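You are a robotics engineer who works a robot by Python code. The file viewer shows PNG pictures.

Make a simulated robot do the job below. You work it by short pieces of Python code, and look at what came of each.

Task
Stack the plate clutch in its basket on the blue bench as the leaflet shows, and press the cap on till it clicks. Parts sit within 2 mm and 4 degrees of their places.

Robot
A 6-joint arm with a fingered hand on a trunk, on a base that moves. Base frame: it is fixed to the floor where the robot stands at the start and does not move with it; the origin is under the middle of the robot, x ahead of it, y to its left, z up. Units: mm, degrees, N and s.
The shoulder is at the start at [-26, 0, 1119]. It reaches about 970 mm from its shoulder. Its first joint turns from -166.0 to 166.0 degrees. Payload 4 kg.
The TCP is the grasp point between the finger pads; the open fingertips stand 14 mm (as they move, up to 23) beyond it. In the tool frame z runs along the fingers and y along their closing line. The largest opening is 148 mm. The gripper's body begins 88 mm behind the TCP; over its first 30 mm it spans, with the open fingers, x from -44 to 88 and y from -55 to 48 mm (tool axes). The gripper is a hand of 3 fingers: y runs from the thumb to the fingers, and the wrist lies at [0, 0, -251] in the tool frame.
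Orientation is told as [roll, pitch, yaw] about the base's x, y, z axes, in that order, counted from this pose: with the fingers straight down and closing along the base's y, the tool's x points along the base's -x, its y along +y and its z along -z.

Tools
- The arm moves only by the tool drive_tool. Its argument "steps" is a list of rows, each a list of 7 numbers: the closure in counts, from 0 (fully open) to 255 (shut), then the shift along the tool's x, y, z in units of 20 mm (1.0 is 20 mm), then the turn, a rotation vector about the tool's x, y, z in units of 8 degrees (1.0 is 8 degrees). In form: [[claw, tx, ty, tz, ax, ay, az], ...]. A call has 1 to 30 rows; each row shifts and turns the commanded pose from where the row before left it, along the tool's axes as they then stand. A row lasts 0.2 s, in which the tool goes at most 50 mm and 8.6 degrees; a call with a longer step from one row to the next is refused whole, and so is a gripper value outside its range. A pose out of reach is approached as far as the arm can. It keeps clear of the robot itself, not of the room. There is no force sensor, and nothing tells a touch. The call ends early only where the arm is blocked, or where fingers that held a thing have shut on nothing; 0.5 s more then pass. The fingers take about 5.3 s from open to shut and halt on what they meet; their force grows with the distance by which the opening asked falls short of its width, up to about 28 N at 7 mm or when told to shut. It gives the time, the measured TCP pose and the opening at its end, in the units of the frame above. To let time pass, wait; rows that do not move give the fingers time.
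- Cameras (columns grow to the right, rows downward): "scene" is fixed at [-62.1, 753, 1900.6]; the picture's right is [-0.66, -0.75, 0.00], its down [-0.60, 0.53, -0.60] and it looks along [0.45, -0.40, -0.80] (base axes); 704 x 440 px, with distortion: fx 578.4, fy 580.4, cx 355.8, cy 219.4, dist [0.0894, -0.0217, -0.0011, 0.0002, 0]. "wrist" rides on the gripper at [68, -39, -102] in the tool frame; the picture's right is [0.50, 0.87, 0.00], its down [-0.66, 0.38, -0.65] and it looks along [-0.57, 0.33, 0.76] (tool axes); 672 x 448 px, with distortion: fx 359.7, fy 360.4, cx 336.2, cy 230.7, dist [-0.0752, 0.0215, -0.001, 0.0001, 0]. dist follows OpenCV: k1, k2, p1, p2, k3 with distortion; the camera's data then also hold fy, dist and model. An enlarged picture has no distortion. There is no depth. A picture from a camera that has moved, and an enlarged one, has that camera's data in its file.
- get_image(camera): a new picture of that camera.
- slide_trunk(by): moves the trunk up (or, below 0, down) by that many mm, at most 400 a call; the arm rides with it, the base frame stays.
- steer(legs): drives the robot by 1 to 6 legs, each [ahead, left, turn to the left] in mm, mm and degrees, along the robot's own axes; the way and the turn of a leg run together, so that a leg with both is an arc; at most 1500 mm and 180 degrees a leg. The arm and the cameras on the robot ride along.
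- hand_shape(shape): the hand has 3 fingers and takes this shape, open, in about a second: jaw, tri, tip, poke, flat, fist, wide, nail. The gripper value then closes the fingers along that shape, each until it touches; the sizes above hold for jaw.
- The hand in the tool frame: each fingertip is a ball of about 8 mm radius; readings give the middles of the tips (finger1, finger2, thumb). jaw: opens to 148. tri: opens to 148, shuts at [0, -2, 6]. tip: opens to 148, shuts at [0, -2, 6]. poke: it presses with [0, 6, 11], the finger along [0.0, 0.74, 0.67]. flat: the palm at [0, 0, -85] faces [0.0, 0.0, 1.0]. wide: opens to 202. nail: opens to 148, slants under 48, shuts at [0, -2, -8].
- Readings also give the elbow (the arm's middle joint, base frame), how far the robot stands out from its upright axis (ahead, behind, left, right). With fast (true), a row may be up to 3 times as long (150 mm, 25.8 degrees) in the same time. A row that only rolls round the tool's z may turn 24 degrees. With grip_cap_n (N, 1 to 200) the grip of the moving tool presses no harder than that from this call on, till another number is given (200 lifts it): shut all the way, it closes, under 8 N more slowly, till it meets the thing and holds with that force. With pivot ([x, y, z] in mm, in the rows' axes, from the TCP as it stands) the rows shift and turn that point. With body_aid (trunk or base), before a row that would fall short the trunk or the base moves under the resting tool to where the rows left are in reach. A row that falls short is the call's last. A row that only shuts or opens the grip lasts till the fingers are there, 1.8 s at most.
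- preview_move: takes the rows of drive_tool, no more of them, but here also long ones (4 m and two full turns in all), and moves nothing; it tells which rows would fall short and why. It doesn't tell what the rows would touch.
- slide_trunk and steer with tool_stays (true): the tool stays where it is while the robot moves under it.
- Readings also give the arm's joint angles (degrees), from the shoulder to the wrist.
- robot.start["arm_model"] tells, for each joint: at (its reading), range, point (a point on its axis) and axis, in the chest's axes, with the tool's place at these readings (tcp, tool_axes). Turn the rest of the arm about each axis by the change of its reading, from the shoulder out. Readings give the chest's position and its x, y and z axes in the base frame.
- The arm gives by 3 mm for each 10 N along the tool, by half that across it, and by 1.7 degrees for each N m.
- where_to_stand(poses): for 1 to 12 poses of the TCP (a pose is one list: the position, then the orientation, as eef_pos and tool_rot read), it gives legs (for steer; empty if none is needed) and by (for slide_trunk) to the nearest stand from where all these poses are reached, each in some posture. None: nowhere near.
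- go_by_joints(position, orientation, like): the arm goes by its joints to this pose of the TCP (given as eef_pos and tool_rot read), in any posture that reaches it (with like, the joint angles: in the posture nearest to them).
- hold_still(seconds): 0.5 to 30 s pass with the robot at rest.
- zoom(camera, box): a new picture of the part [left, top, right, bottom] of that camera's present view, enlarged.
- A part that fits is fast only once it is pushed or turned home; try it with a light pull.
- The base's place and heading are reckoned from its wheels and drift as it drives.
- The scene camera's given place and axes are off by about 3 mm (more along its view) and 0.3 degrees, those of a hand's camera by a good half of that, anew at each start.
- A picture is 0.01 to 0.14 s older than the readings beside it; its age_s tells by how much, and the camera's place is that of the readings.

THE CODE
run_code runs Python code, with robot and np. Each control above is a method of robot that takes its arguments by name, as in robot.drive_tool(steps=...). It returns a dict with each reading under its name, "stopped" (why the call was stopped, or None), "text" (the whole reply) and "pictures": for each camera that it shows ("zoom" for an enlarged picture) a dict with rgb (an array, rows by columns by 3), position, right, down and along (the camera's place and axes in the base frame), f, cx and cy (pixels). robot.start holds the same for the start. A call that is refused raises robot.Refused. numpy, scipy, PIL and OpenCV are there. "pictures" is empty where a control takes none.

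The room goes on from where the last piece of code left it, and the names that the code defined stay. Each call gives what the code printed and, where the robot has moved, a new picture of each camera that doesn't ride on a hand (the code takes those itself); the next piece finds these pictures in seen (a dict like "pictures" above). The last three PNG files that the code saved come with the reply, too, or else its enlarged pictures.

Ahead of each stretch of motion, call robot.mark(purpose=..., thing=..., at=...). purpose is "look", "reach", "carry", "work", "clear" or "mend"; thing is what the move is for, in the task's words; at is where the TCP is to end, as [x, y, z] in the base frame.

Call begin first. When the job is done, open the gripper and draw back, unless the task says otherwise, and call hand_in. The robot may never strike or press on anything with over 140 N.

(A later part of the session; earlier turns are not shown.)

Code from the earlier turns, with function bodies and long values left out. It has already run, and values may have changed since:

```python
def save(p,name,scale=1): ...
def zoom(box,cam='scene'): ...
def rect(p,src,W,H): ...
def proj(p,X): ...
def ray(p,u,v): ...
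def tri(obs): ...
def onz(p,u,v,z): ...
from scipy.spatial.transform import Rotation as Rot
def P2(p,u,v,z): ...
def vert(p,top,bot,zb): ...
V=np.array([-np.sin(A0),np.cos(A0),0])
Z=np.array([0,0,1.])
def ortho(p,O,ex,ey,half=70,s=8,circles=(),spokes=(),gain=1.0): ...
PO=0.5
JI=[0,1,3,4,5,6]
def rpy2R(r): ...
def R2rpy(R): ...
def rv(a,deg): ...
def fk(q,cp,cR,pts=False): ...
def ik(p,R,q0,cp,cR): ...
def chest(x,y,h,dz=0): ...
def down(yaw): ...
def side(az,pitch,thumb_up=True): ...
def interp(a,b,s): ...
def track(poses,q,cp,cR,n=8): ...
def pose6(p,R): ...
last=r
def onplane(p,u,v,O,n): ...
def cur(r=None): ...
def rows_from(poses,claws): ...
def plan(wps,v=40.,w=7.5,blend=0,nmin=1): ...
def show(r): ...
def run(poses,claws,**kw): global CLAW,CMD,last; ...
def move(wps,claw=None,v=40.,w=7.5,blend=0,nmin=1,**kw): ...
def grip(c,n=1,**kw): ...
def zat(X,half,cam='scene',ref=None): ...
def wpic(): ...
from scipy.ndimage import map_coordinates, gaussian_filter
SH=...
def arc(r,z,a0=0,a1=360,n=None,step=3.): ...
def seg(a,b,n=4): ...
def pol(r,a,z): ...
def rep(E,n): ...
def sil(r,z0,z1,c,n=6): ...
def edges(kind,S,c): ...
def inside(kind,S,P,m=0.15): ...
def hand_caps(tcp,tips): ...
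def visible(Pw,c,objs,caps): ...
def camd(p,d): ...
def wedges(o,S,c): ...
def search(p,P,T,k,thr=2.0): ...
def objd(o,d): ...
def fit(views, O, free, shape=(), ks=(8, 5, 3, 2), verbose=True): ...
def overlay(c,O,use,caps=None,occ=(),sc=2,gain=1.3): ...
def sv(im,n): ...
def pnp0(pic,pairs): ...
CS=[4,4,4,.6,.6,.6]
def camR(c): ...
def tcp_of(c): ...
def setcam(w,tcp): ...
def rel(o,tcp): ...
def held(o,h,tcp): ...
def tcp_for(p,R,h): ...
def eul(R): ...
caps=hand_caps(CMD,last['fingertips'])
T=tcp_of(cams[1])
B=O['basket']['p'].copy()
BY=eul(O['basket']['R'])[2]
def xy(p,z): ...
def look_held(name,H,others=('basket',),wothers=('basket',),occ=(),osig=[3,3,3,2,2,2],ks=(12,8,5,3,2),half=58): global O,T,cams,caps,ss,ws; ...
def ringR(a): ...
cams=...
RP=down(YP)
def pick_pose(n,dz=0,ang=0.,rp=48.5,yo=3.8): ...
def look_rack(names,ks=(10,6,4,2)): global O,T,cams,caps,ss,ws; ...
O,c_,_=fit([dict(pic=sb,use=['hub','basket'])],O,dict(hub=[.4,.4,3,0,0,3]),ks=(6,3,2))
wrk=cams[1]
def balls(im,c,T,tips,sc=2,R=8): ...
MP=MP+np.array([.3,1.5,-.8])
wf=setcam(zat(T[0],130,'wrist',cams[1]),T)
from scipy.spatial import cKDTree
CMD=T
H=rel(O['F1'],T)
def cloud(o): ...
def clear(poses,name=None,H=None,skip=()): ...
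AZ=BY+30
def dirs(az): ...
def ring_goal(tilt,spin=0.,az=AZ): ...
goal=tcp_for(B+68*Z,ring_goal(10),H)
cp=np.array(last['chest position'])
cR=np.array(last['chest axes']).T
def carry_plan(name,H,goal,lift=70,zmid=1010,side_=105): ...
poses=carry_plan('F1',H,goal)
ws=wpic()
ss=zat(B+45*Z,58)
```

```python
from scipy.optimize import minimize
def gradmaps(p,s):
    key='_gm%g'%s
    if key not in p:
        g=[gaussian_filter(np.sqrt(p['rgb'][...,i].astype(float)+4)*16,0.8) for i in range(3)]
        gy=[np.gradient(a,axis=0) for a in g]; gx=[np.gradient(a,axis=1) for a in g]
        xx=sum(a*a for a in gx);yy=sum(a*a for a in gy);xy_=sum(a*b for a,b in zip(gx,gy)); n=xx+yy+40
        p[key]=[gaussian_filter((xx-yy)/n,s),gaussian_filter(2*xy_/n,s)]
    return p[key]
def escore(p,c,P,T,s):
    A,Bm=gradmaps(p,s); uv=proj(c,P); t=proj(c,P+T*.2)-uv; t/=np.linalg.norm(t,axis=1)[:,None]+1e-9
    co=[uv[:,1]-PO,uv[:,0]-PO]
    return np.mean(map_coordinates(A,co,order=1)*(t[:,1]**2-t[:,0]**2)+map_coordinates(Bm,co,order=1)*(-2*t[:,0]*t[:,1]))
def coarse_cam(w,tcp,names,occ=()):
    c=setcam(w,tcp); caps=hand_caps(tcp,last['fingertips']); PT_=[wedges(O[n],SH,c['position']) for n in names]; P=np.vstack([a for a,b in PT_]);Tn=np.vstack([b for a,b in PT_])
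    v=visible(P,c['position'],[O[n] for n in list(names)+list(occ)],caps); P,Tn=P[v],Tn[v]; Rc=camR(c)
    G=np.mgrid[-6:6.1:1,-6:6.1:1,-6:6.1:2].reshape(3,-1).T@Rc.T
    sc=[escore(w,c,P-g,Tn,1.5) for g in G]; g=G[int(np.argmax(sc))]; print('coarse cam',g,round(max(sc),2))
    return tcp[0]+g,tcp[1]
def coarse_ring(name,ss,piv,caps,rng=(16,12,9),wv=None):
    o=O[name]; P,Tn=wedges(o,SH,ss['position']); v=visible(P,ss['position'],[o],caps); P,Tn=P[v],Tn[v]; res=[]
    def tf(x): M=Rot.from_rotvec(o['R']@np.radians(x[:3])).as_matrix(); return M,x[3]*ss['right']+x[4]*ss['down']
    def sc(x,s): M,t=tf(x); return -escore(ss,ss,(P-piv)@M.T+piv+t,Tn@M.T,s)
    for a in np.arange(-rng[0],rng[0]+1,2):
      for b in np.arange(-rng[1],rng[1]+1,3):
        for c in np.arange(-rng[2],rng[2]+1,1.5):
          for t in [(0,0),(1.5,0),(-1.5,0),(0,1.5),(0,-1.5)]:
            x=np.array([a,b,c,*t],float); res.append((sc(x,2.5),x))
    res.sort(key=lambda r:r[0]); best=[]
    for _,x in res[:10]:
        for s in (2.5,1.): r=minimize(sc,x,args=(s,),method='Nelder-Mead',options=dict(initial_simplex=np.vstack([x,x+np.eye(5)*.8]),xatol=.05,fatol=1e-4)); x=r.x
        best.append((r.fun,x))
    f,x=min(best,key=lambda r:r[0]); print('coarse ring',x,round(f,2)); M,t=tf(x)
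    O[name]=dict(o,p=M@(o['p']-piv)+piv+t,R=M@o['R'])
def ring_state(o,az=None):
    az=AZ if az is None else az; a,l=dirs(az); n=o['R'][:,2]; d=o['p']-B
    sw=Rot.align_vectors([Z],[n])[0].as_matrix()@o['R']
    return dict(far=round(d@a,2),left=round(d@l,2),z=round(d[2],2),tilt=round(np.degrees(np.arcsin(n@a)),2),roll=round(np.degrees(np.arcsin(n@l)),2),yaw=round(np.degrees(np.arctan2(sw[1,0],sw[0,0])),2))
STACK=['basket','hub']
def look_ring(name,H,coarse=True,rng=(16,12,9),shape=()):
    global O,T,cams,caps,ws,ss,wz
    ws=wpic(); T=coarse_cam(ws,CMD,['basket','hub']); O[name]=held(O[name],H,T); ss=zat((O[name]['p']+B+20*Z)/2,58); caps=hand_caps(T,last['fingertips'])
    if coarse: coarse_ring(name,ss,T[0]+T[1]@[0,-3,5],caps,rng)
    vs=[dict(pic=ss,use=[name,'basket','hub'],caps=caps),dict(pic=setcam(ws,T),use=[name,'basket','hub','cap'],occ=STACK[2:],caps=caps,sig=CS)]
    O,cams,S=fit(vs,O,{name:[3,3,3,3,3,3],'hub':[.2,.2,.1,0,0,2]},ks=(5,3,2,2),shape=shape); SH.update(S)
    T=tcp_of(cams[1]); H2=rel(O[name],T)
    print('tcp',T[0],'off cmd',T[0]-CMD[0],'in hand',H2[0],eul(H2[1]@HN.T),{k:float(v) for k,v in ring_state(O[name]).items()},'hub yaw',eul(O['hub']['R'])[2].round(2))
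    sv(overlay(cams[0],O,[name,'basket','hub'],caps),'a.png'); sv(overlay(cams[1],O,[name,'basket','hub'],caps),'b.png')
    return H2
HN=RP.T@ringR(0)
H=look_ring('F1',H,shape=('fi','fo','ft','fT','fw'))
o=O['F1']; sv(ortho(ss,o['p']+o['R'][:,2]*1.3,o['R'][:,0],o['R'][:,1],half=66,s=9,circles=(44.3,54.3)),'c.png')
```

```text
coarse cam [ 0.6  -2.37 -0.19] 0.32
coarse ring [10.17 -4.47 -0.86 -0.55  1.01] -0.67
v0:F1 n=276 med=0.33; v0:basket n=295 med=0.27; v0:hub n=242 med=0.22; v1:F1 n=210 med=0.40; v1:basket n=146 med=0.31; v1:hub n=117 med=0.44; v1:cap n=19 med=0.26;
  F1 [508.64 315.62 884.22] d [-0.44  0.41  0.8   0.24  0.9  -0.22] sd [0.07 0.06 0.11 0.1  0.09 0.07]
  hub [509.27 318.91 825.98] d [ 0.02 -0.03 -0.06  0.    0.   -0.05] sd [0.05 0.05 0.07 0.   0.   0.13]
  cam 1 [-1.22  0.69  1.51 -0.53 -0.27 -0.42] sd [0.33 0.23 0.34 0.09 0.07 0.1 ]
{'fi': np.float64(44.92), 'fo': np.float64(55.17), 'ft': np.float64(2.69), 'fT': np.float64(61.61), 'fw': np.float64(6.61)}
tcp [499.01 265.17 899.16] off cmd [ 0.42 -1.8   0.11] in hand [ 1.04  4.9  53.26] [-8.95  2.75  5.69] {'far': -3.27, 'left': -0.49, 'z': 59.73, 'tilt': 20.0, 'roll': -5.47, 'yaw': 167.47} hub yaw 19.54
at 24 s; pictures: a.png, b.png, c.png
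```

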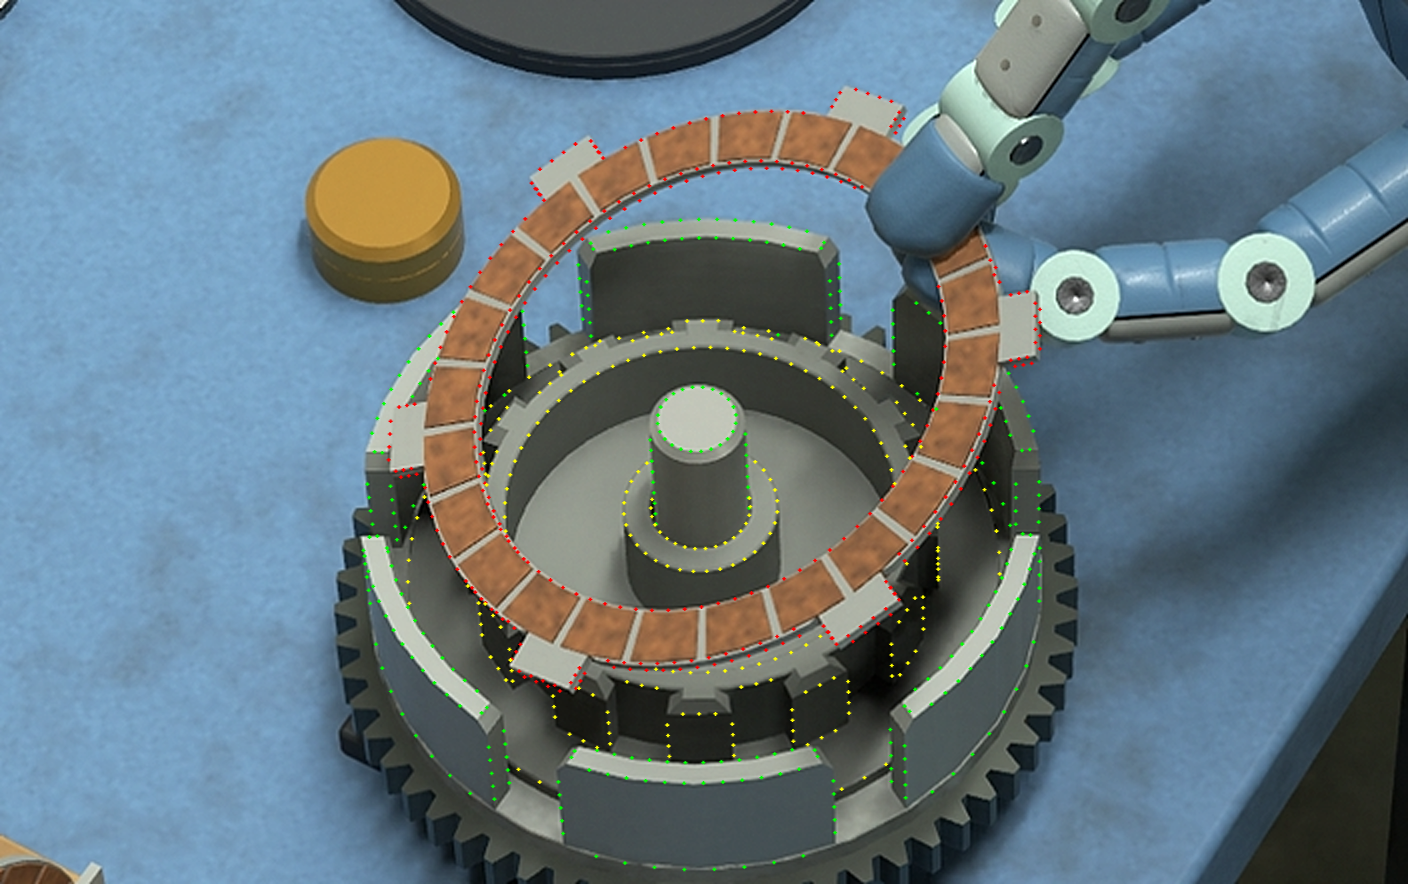

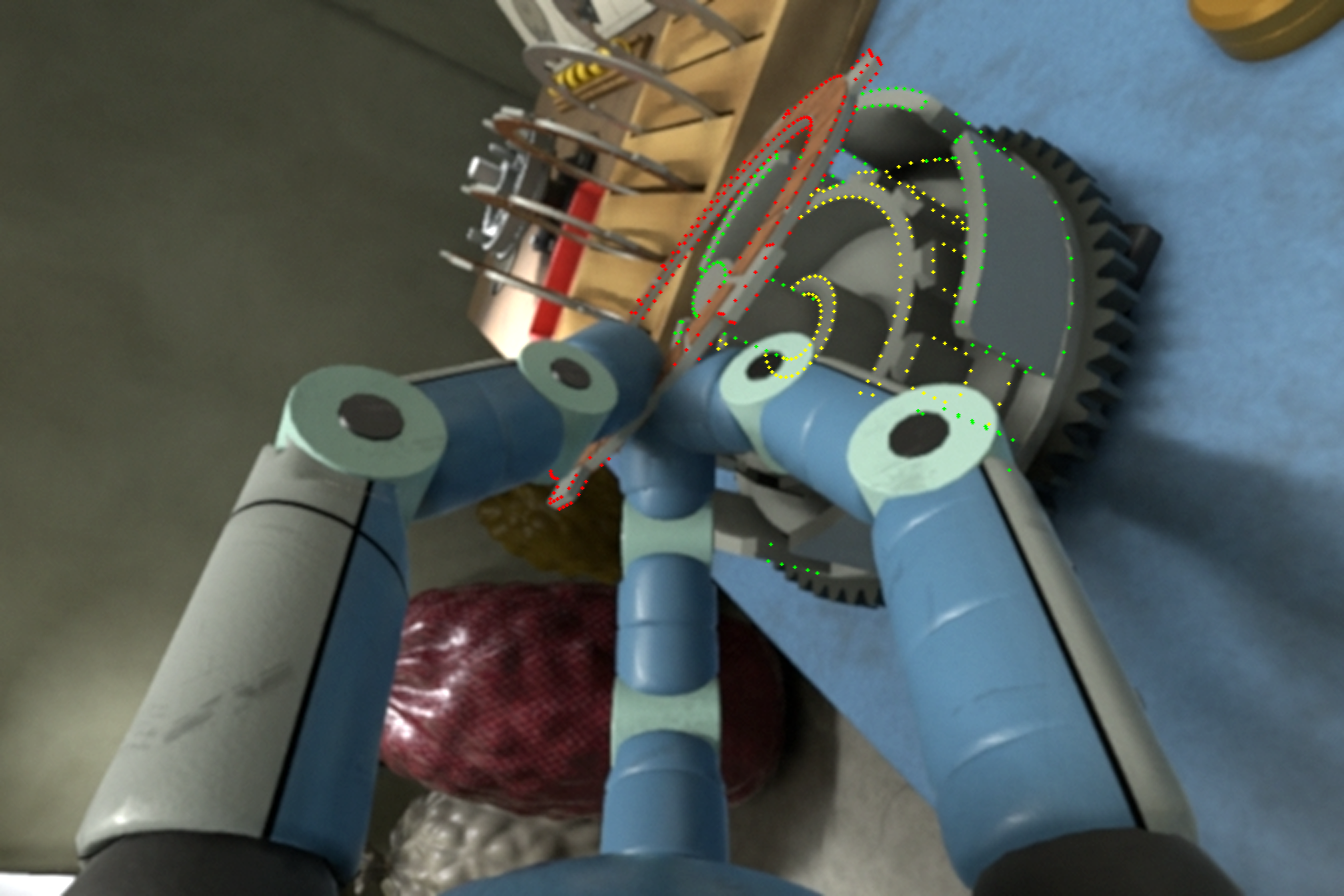

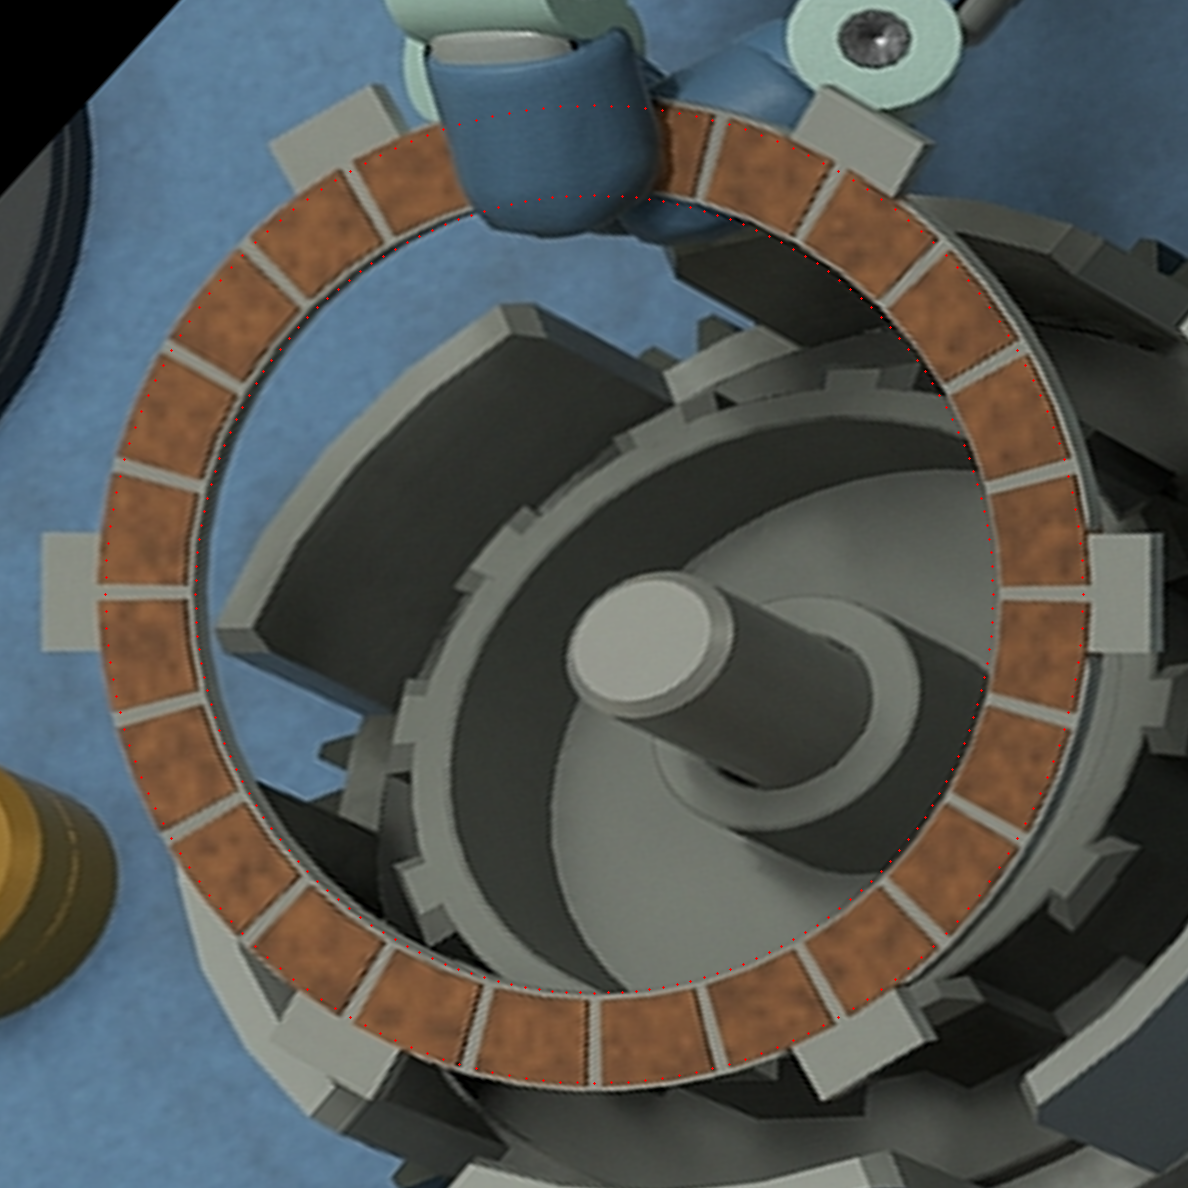

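```python
SH['fi']=44.6
def totool(X): return T[1].T@(X-T[0])
for nm,pic,uv,ang,sgn in [('f2 j2',ss,(1075,295),150,1),('f2 j1',ss,(1266,281),150,1),('th j2',ss,(1023,150),-90,-1),('th j2 w',cams[1],(570,373),-90,1),('th j1 w',cams[1],(370,416),-90,1),('f1 j2 w',cams[1],(765,364),30,-1),('f1 j1 w',cams[1],(918,432),30,-1)]:
    e=np.array(pol(1,ang,0)); n=np.cross(Z,e)*sgn
    X=totool(onplane(pic,uv[0]/2,uv[1]/2,T[0]+T[1]@n*9.5,T[1]@n)); print(nm,round(X@e,1),round(X[2],1))
def sd_basket(P):
    Q=(P-B)@O['basket']['R']; r=np.hypot(Q[:,0],Q[:,1]); f=np.radians(np.abs((np.degrees(np.arctan2(Q[:,1],Q[:,0]))+30)%60-30)); y=r*np.sin(f); z=Q[:,2]
    D=np.c_[57.2-r,r-61.5,z-29,7.25-y]; d=np.where(D.max(1)>0,np.linalg.norm(np.maximum(D,0),axis=1),D.max(1))
    return np.maximum(d,((z-26.8)-(y-7.25))/1.414)
def sd_hub(P):
    Q=(P-O['hub']['p'])@O['hub']['R']; r=np.hypot(Q[:,0],Q[:,1]); f=np.radians(np.abs((np.degrees(np.arctan2(Q[:,1],Q[:,0]))+15)%30-15)); y=r*np.sin(f); x=r*np.cos(f); z=Q[:,2]-SH['hH']
    tooth=np.max([x-42.85,y-5.6,z,((x-42.85)*2+(z+2)*1.6)/2.56,((y-5.6)*2+(z+2)*2.6)/3.28],0)
    return np.minimum(tooth,np.maximum(r-39.2,z))
def finger_pts(t,opened):
    out=[]
    for ang,sg in((30,1),(150,-1)):
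        e=np.array(pol(1,ang,0))
        tip=e*14.3+Z*5.5 if opened else np.array([sg*3.3,3.6,3.5]); j2=e*(30 if opened else 24.5)+Z*(-9.5 if opened else -8); j1=e*(52 if opened else 47)+Z*(-37 if opened else -35)
        for s in np.linspace(0,1,6): out+=[tip+(j2-tip)*s,j2+(j1-j2)*s]
    return np.array(out)@t[1].T+t[0]
a_,l_=dirs(AZ)
for tilt in (14,16,18,20):
  for zc in (36,38):
    row=[]
    for s in (0,1,2,3,4):
        o=dict(O['F1'],p=B+zc*Z+s*a_,R=ring_goal(tilt)); P=cloud(o); row.append(f"s{s}: {sd_basket(P).min():.1f}/{sd_hub(P).min():.1f}")
    o=dict(O['F1'],p=B+zc*Z+2*a_,R=ring_goal(tilt)); t=tcp_for(o['p'],o['R'],H)
    print(tilt,zc,row,'low',(P[:,2].min()-B[2]).round(1),'tcp z',(t[0][2]-B[2]).round(1),'fing',(sd_basket(finger_pts(t,0)).min()-9.5).round(1),(sd_basket(finger_pts(t,1)).min()-9.5).round(1))
```

```text
f2 j2 22.6 -8.3
f2 j1 38.7 -38.6
th j2 23.5 -11.8
th j2 w 21.2 -14.4
th j1 w 43.1 -39.1
f1 j2 w 22.9 -13.3
f1 j1 w 39.2 -39.6
14 36 ['s0: -0.2/1.1', 's1: 0.3/1.8', 's2: 0.3/2.4', 's3: -0.2/3.2', 's4: -0.7/3.8'] low 21.4 tcp z 45.4 fing -5.8 -7.4
14 38 ['s0: -0.2/2.3', 's1: 0.3/3.1', 's2: 0.3/3.7', 's3: -0.2/4.4', 's4: -0.7/5.2'] low 23.4 tcp z 47.4 fing -4.1 -5.7
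16 36 ['s0: -0.5/-0.2', 's1: 0.0/0.6', 's2: 0.5/1.1', 's3: 0.0/2.1', 's4: -0.5/2.8'] low 19.5 tcp z 47.3 fing -3.8 -5.5
16 38 ['s0: -0.5/1.1', 's1: 0.0/1.8', 's2: 0.5/2.5', 's3: 0.0/3.2', 's4: -0.5/4.0'] low 21.5 tcp z 49.3 fing -1.9 -3.6
18 36 ['s0: -0.7/-1.1', 's1: -0.2/-0.1', 's2: 0.3/0.7', 's3: 0.3/1.6', 's4: -0.2/2.6'] low 17.7 tcp z 49.1 fing -1.8 -3.4
18 38 ['s0: -0.7/-0.3', 's1: -0.2/0.5', 's2: 0.3/1.2', 's3: 0.3/1.9', 's4: -0.2/2.7'] low 19.7 tcp z 51.1 fing 0.2 -1.5
20 36 ['s0: -0.6/-1.6', 's1: -0.5/-0.6', 's2: -0.0/0.4', 's3: 0.5/1.0', 's4: 0.0/2.0'] low 15.9 tcp z 50.9 fing 0.4 -1.3
20 38 ['s0: -0.6/-1.6', 's1: -0.5/-0.6', 's2: -0.0/0.4', 's3: 0.5/1.0', 's4: 0.0/2.0'] low 17.9 tcp z 52.9 fing 2.3 0.7
at 24 s; pictures: none, as the robot has not moved
```

```python
CMD=T
def rg(zc,s=2.6,tilt=19,spin=0.,az=None):
    az=AZ if az is None else az
    return tcp_for(B+zc*Z+s*dirs(az)[0],ring_goal(tilt,spin,az),H)
move([rg(49)],v=8,w=3)
H=look_ring('F1',H,rng=(2,0,1.5))
```

```text
t 25.2 pos [498.  272.6 893. ] rot [-80.1, 5.0, 172.9] err [-2.27  1.95  5.52] [ 0.17 -0.04  0.47] open 1.7 tips [[1.9, 3.9, 3.1], [-3.7, 2.8, 3.9], [-0.4, -8.4, 5.7]] q [19.2, 51.4, 0.0, 120.3, 79.1, 82.8, -4.6] stopped None
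coarse cam [-0.55  0.23  0.81] 0.31
coarse ring [ 0.28 -1.37 -0.08  0.09 -0.3 ] -0.72
v0:F1 n=313 med=0.36; v0:basket n=268 med=0.28; v0:hub n=221 med=0.25; v1:F1 n=199 med=0.39; v1:basket n=123 med=0.29; v1:hub n=97 med=0.48; v1:cap n=23 med=0.15;
  F1 [509.05 321.25 873.85] d [ 0.14 -0.14 -0.4  -0.09  0.3  -0.09] sd [0.06 0.05 0.09 0.11 0.08 0.06]
  hub [509.33 318.85 825.97] d [ 0.06 -0.06 -0.01  0.    0.    0.01] sd [0.05 0.05 0.07 0.   0.   0.13]
  cam 1 [ 0.17 -0.07 -0.3  -0.05 -0.02 -0.03] sd [0.33 0.23 0.3  0.1  0.07 0.11]
tcp [499.98 270.78 887.87] off cmd [-0.29  0.13  0.39] in hand [ 1.1   4.95 52.91] [-9.24  3.06  7.35] {'far': 2.32, 'left': 0.19, 'z': 49.37, 'tilt': 19.41, 'roll': -1.66, 'yaw': 168.43} hub yaw 19.55
at 25 s; pictures: scene, a.png, b.png
```

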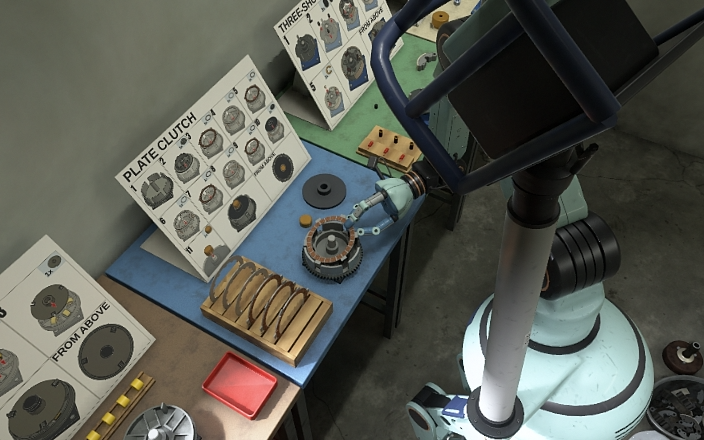

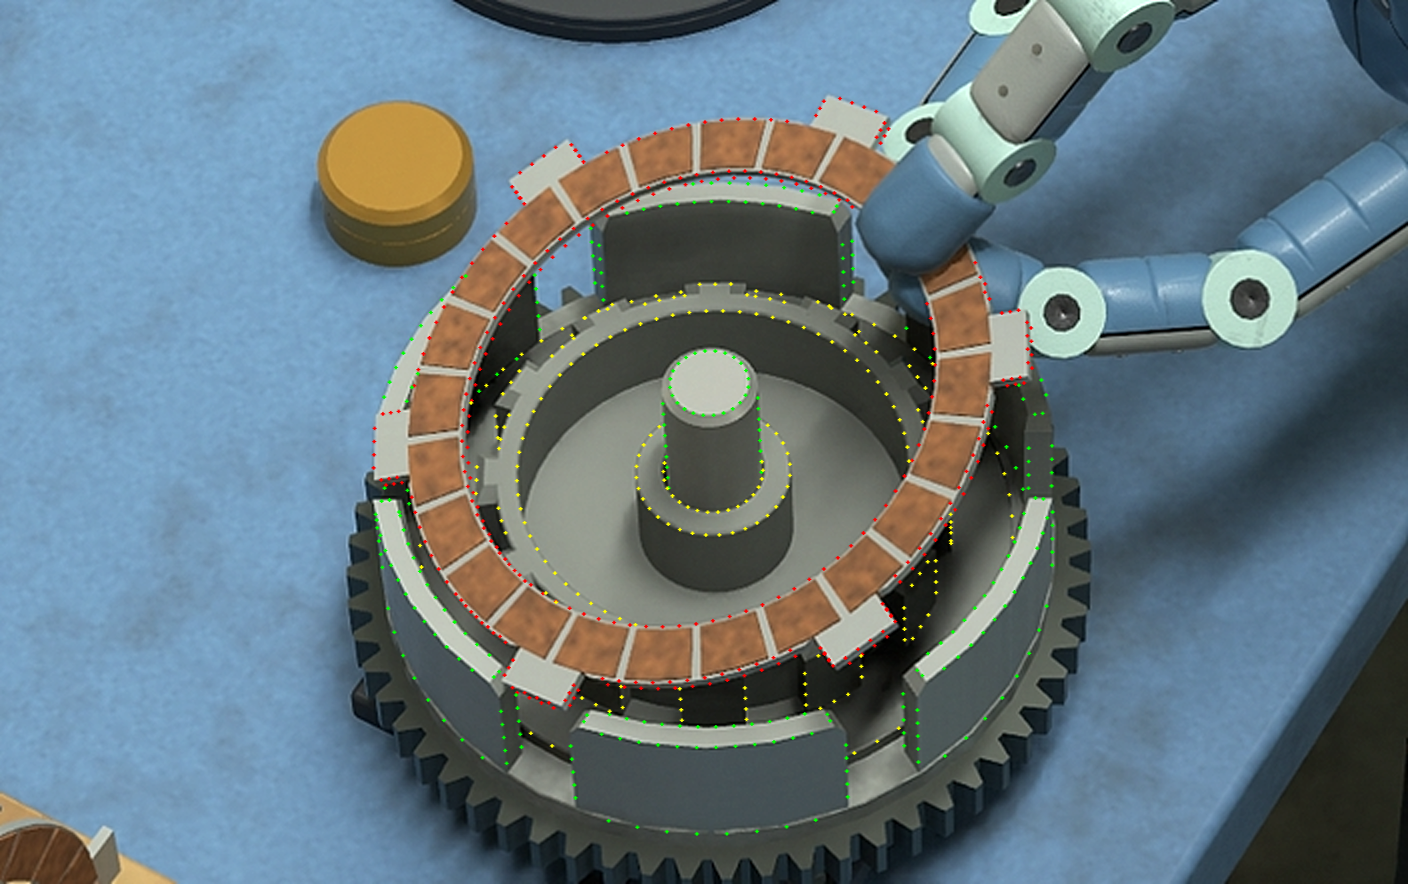

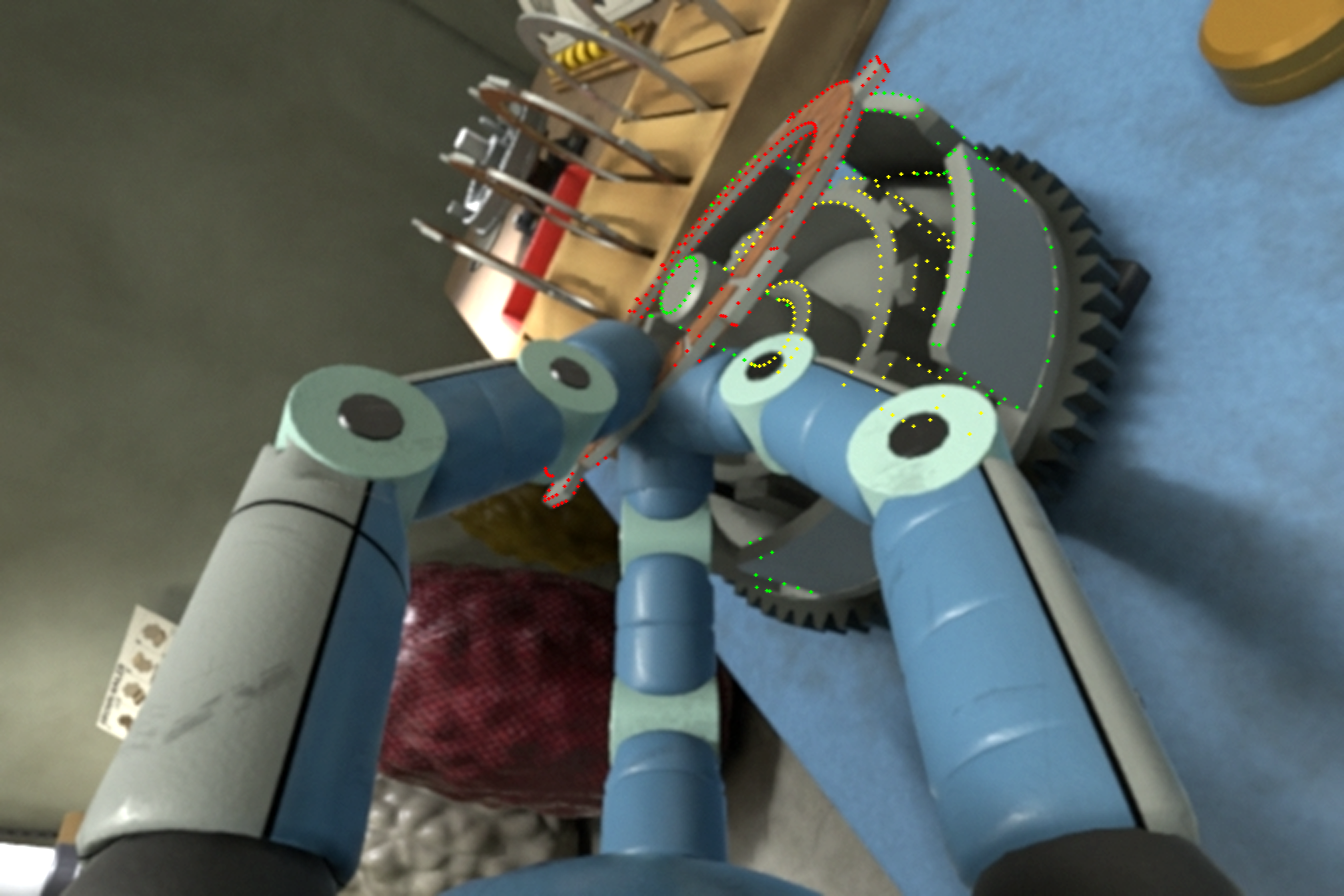

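```python
CMD=T
t=rg(38); print('fing',(sd_basket(finger_pts(t,0)).min()-9.5).round(1),(sd_basket(finger_pts(t,1)).min()-9.5).round(1))
move([t],v=8,w=3)
H=look_ring('F1',H,rng=(2,3,1.5)); CMD=T
st=ring_state(O['F1'])
if abs(st['far']-2.6)<1.5 and abs(st['left'])<1.2 and st['z']<40:
    grip(232)
    s_=zat(B+30*Z,58); save(s_,'b.png',2); w_=wpic(); save(w_,'c.png',2)
```

```text
fing 0.2 -1.5
t 26.4 pos [498.5 273.7 880.3] rot [-80.3, 6.3, 173.3] err [-1.88  2.81  4.14] [0.14 0.27 0.31] open 1.8 tips [[1.9, 3.9, 3.1], [-3.7, 2.8, 3.9], [-0.4, -8.4, 5.7]] q [19.0, 53.4, 0.0, 118.9, 79.1, 82.9, -6.7] stopped None
coarse cam [-0.14  2.12 -0.69] 0.37
coarse ring [ 0.17 -0.75  0.1   0.94 -1.76] -0.66
v0:F1 n=291 med=0.31; v0:basket n=233 med=0.29; v0:hub n=213 med=0.22; v1:F1 n=174 med=0.40; v1:basket n=156 med=0.34; v1:hub n=87 med=0.44; v1:cap n=26 med=0.17;
  F1 [509.32 322.02 862.83] d [-0.17  0.08  0.11  0.08  0.42 -0.14] sd [0.06 0.05 0.09 0.11 0.08 0.06]
  hub [509.37 318.83 825.96] d [ 0.03 -0.02 -0.01  0.    0.   -0.  ] sd [0.05 0.05 0.07 0.   0.   0.18]
  cam 1 [ 0.28 -1.83  0.86  0.05  0.21 -0.13] sd [0.3  0.19 0.27 0.09 0.06 0.1 ]
tcp [500.53 271.35 876.59] off cmd [0.14 0.46 0.44] in hand [ 0.9   5.02 52.99] [-9.37  3.05  8.32] {'far': 3.13, 'left': 0.08, 'z': 38.34, 'tilt': 19.17, 'roll': -1.21, 'yaw': 168.7} hub yaw 19.54
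t 27.6 pos [498.5 273.6 880.5] rot [-80.3, 6.3, 173.3] err [-2.03  2.25  3.91] [0.09 0.05 0.44] open 11.9 tips [[8.2, 6.5, 4.1], [-9.8, 4.7, 5.0], [0.4, -13.7, 6.2]] q [19.0, 53.4, 0.0, 118.9, 79.1, 82.9, -6.6] stopped None
at 28 s; pictures: scene, a.png, b.png, c.png
```

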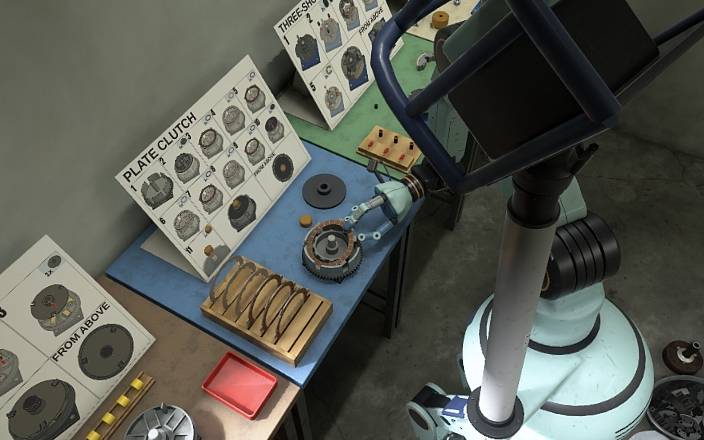

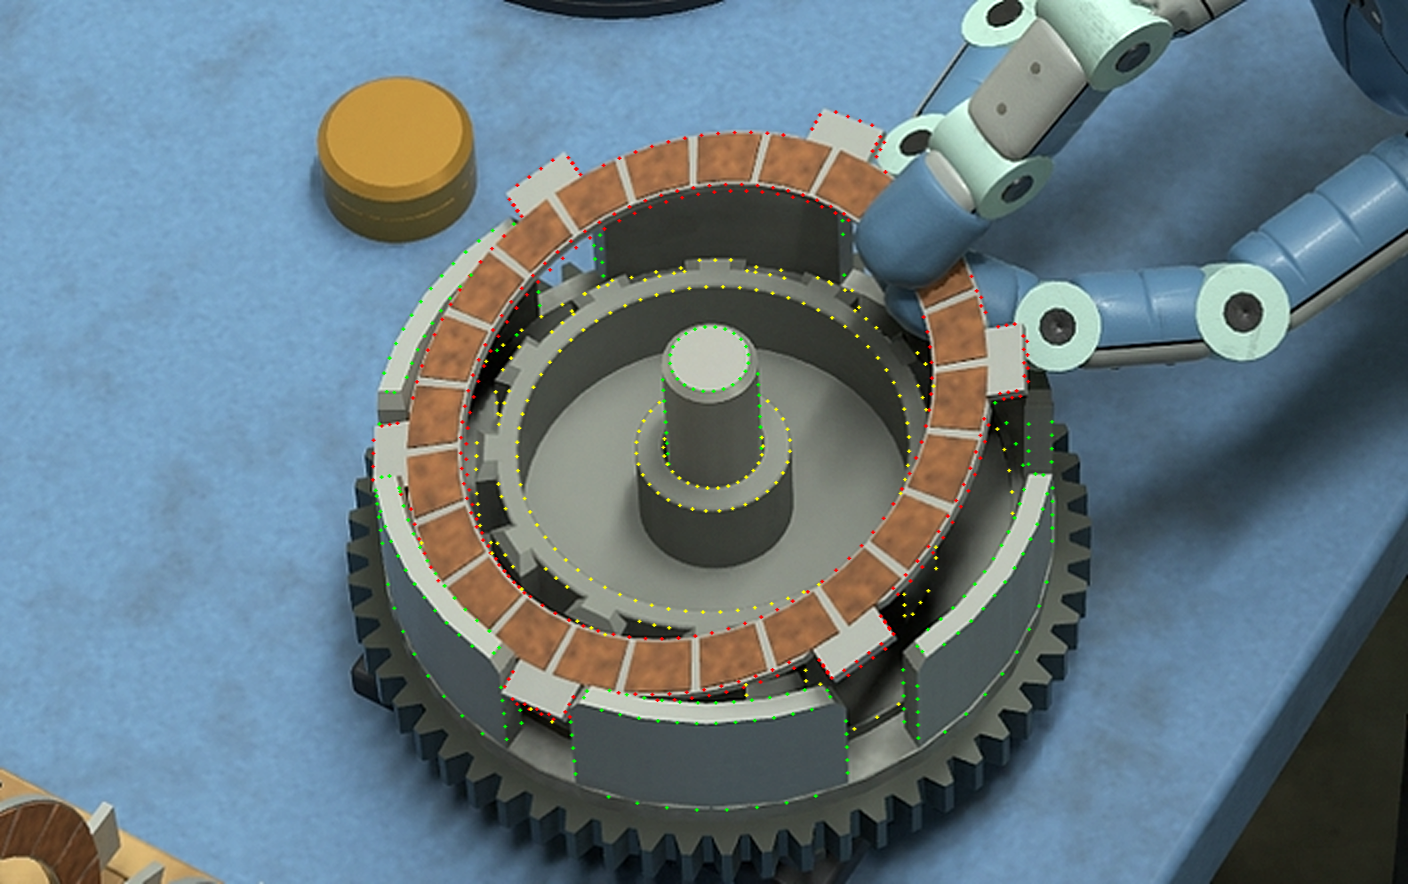

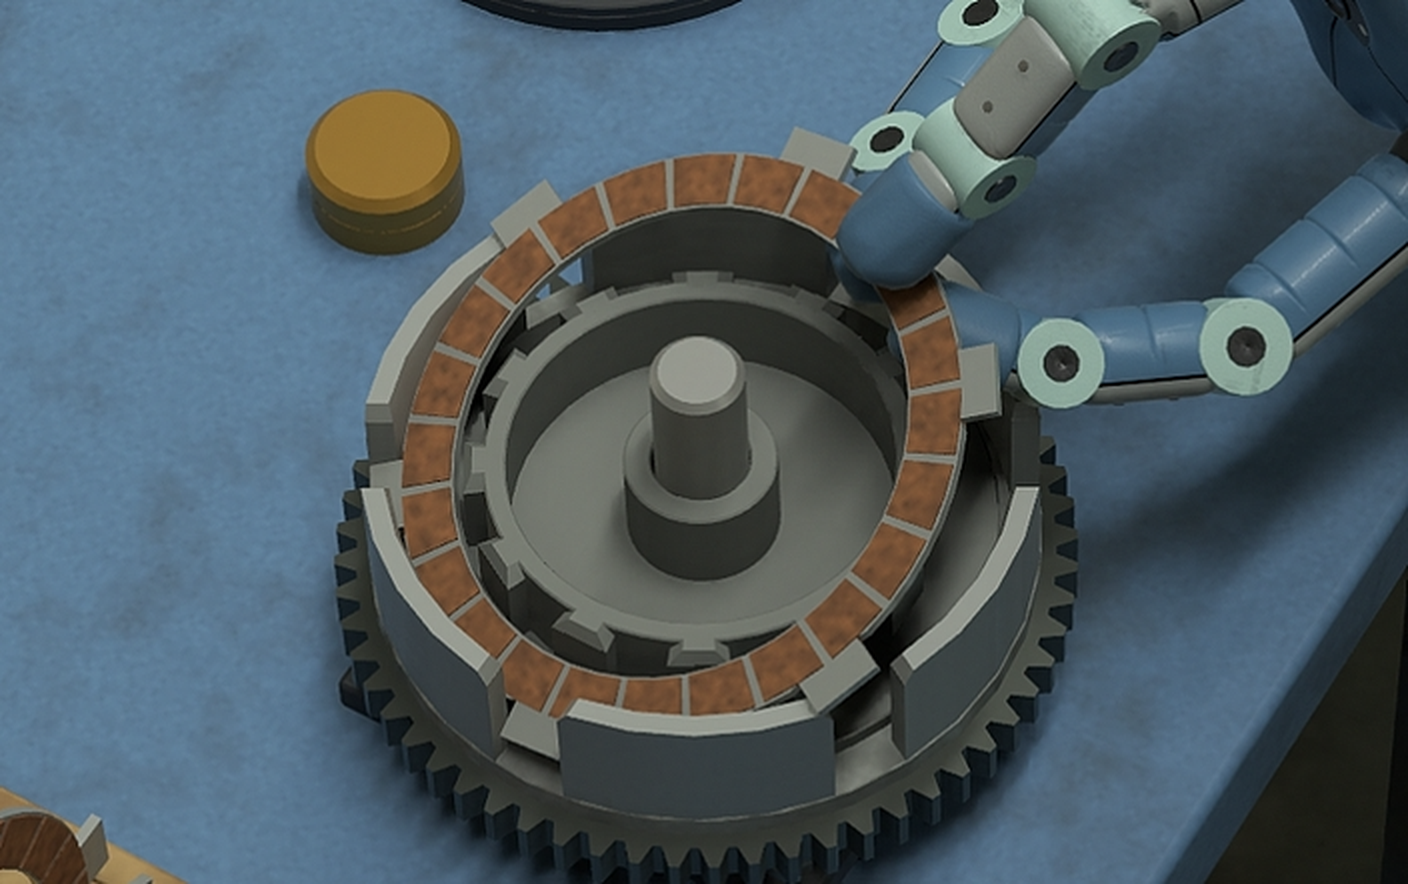

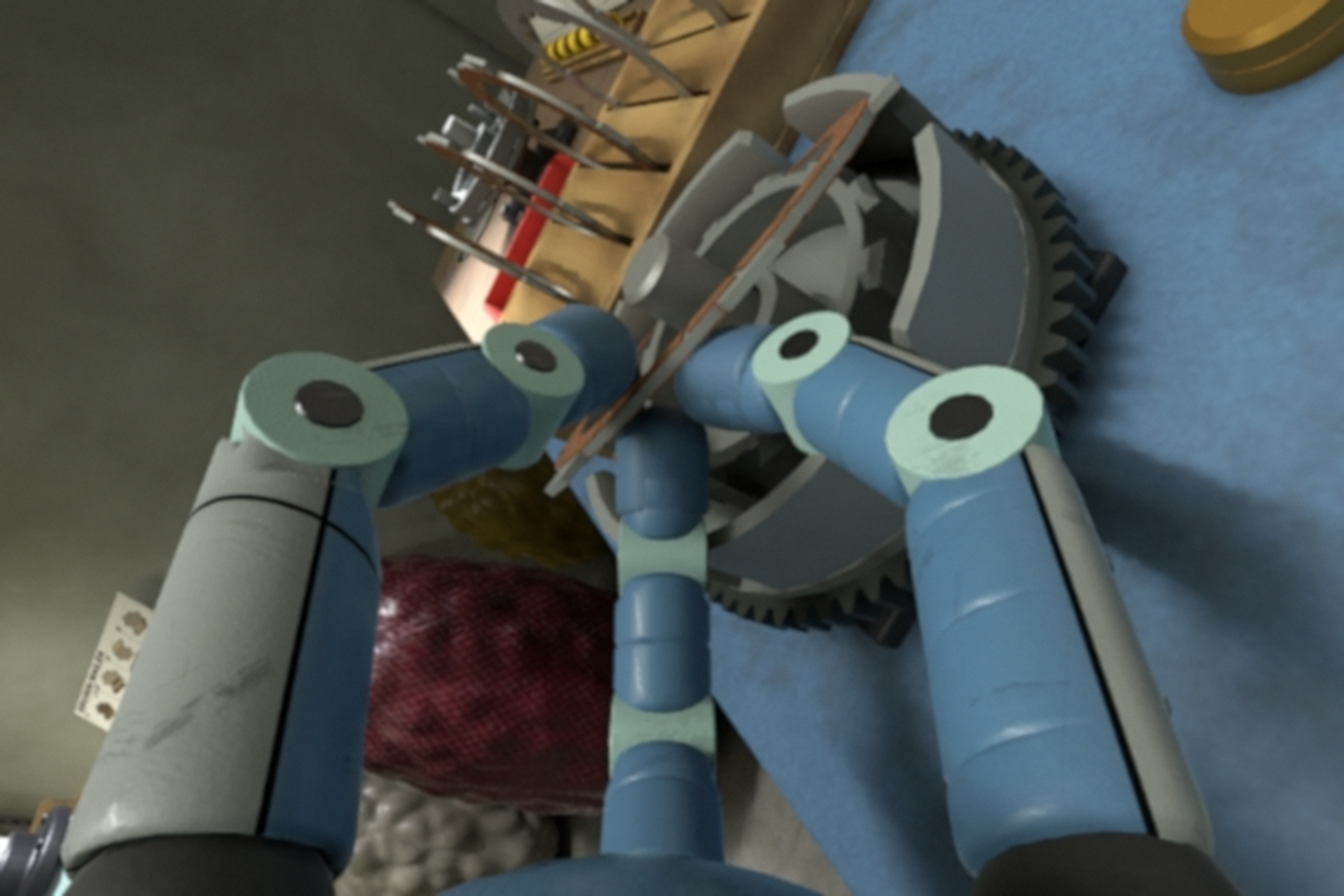

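```python
H2=look_ring('F1',(H[0]+np.array([0,2.5,3]),H[1]),rng=(8,3,1.5))
robot.mark(purpose='clear',thing='friction plate',at=[float(x) for x in (CMD[0]-28*a_).round()])
move([(CMD[0]-28*a_,CMD[1])],v=6)
s_=zat(B+20*Z,58); save(s_,'b.png',2); w_=wpic(); save(w_,'c.png',2)
```

```text
coarse cam [0. 0. 0.] 0.44
coarse ring [ 6.01  1.71 -0.   -0.63 -1.35] -0.6
v0:F1 n=254 med=0.32; v0:basket n=236 med=0.31; v0:hub n=222 med=0.23; v1:F1 n=98 med=0.80; v1:basket n=161 med=0.31; v1:hub n=80 med=0.38; v1:cap n=25 med=0.13;
  F1 [510.88 321.87 855.32] d [ 0.1  -0.18 -0.37 -0.05  0.37 -0.23] sd [0.08 0.07 0.13 0.14 0.09 0.08]
  hub [509.39 318.78 825.91] d [ 0.02 -0.05 -0.05  0.    0.   -0.05] sd [0.06 0.05 0.07 0.   0.   0.26]
  cam 1 [-0.25 -0.03  0.1   0.   -0.01 -0.06] sd [0.44 0.19 0.3  0.1  0.08 0.13]
tcp [500.41 271.38 876.69] off cmd [-0.12  0.03  0.09] in hand [ 1.66 12.64 54.34] [-15.57   2.8    7.03] {'far': 3.29, 'left': -1.47, 'z': 30.84, 'tilt': 25.3, 'roll': 0.1, 'yaw': 168.91} hub yaw 19.49
t 29.4 pos [492.5 245.1 879.6] rot [-80.3, 6.3, 173.3] err [-2.58  1.21  3.01] [0.09 0.05 0.44] open 13.4 tips [[12.5, 6.7, 6.1], [-12.9, 8.1, 6.2], [-0.3, -14.6, 5.7]] q [23.0, 53.9, 0.0, 117.8, 75.1, 83.6, -6.2] stopped None
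at 29 s; pictures: scene, a.png, b.png, c.png
```

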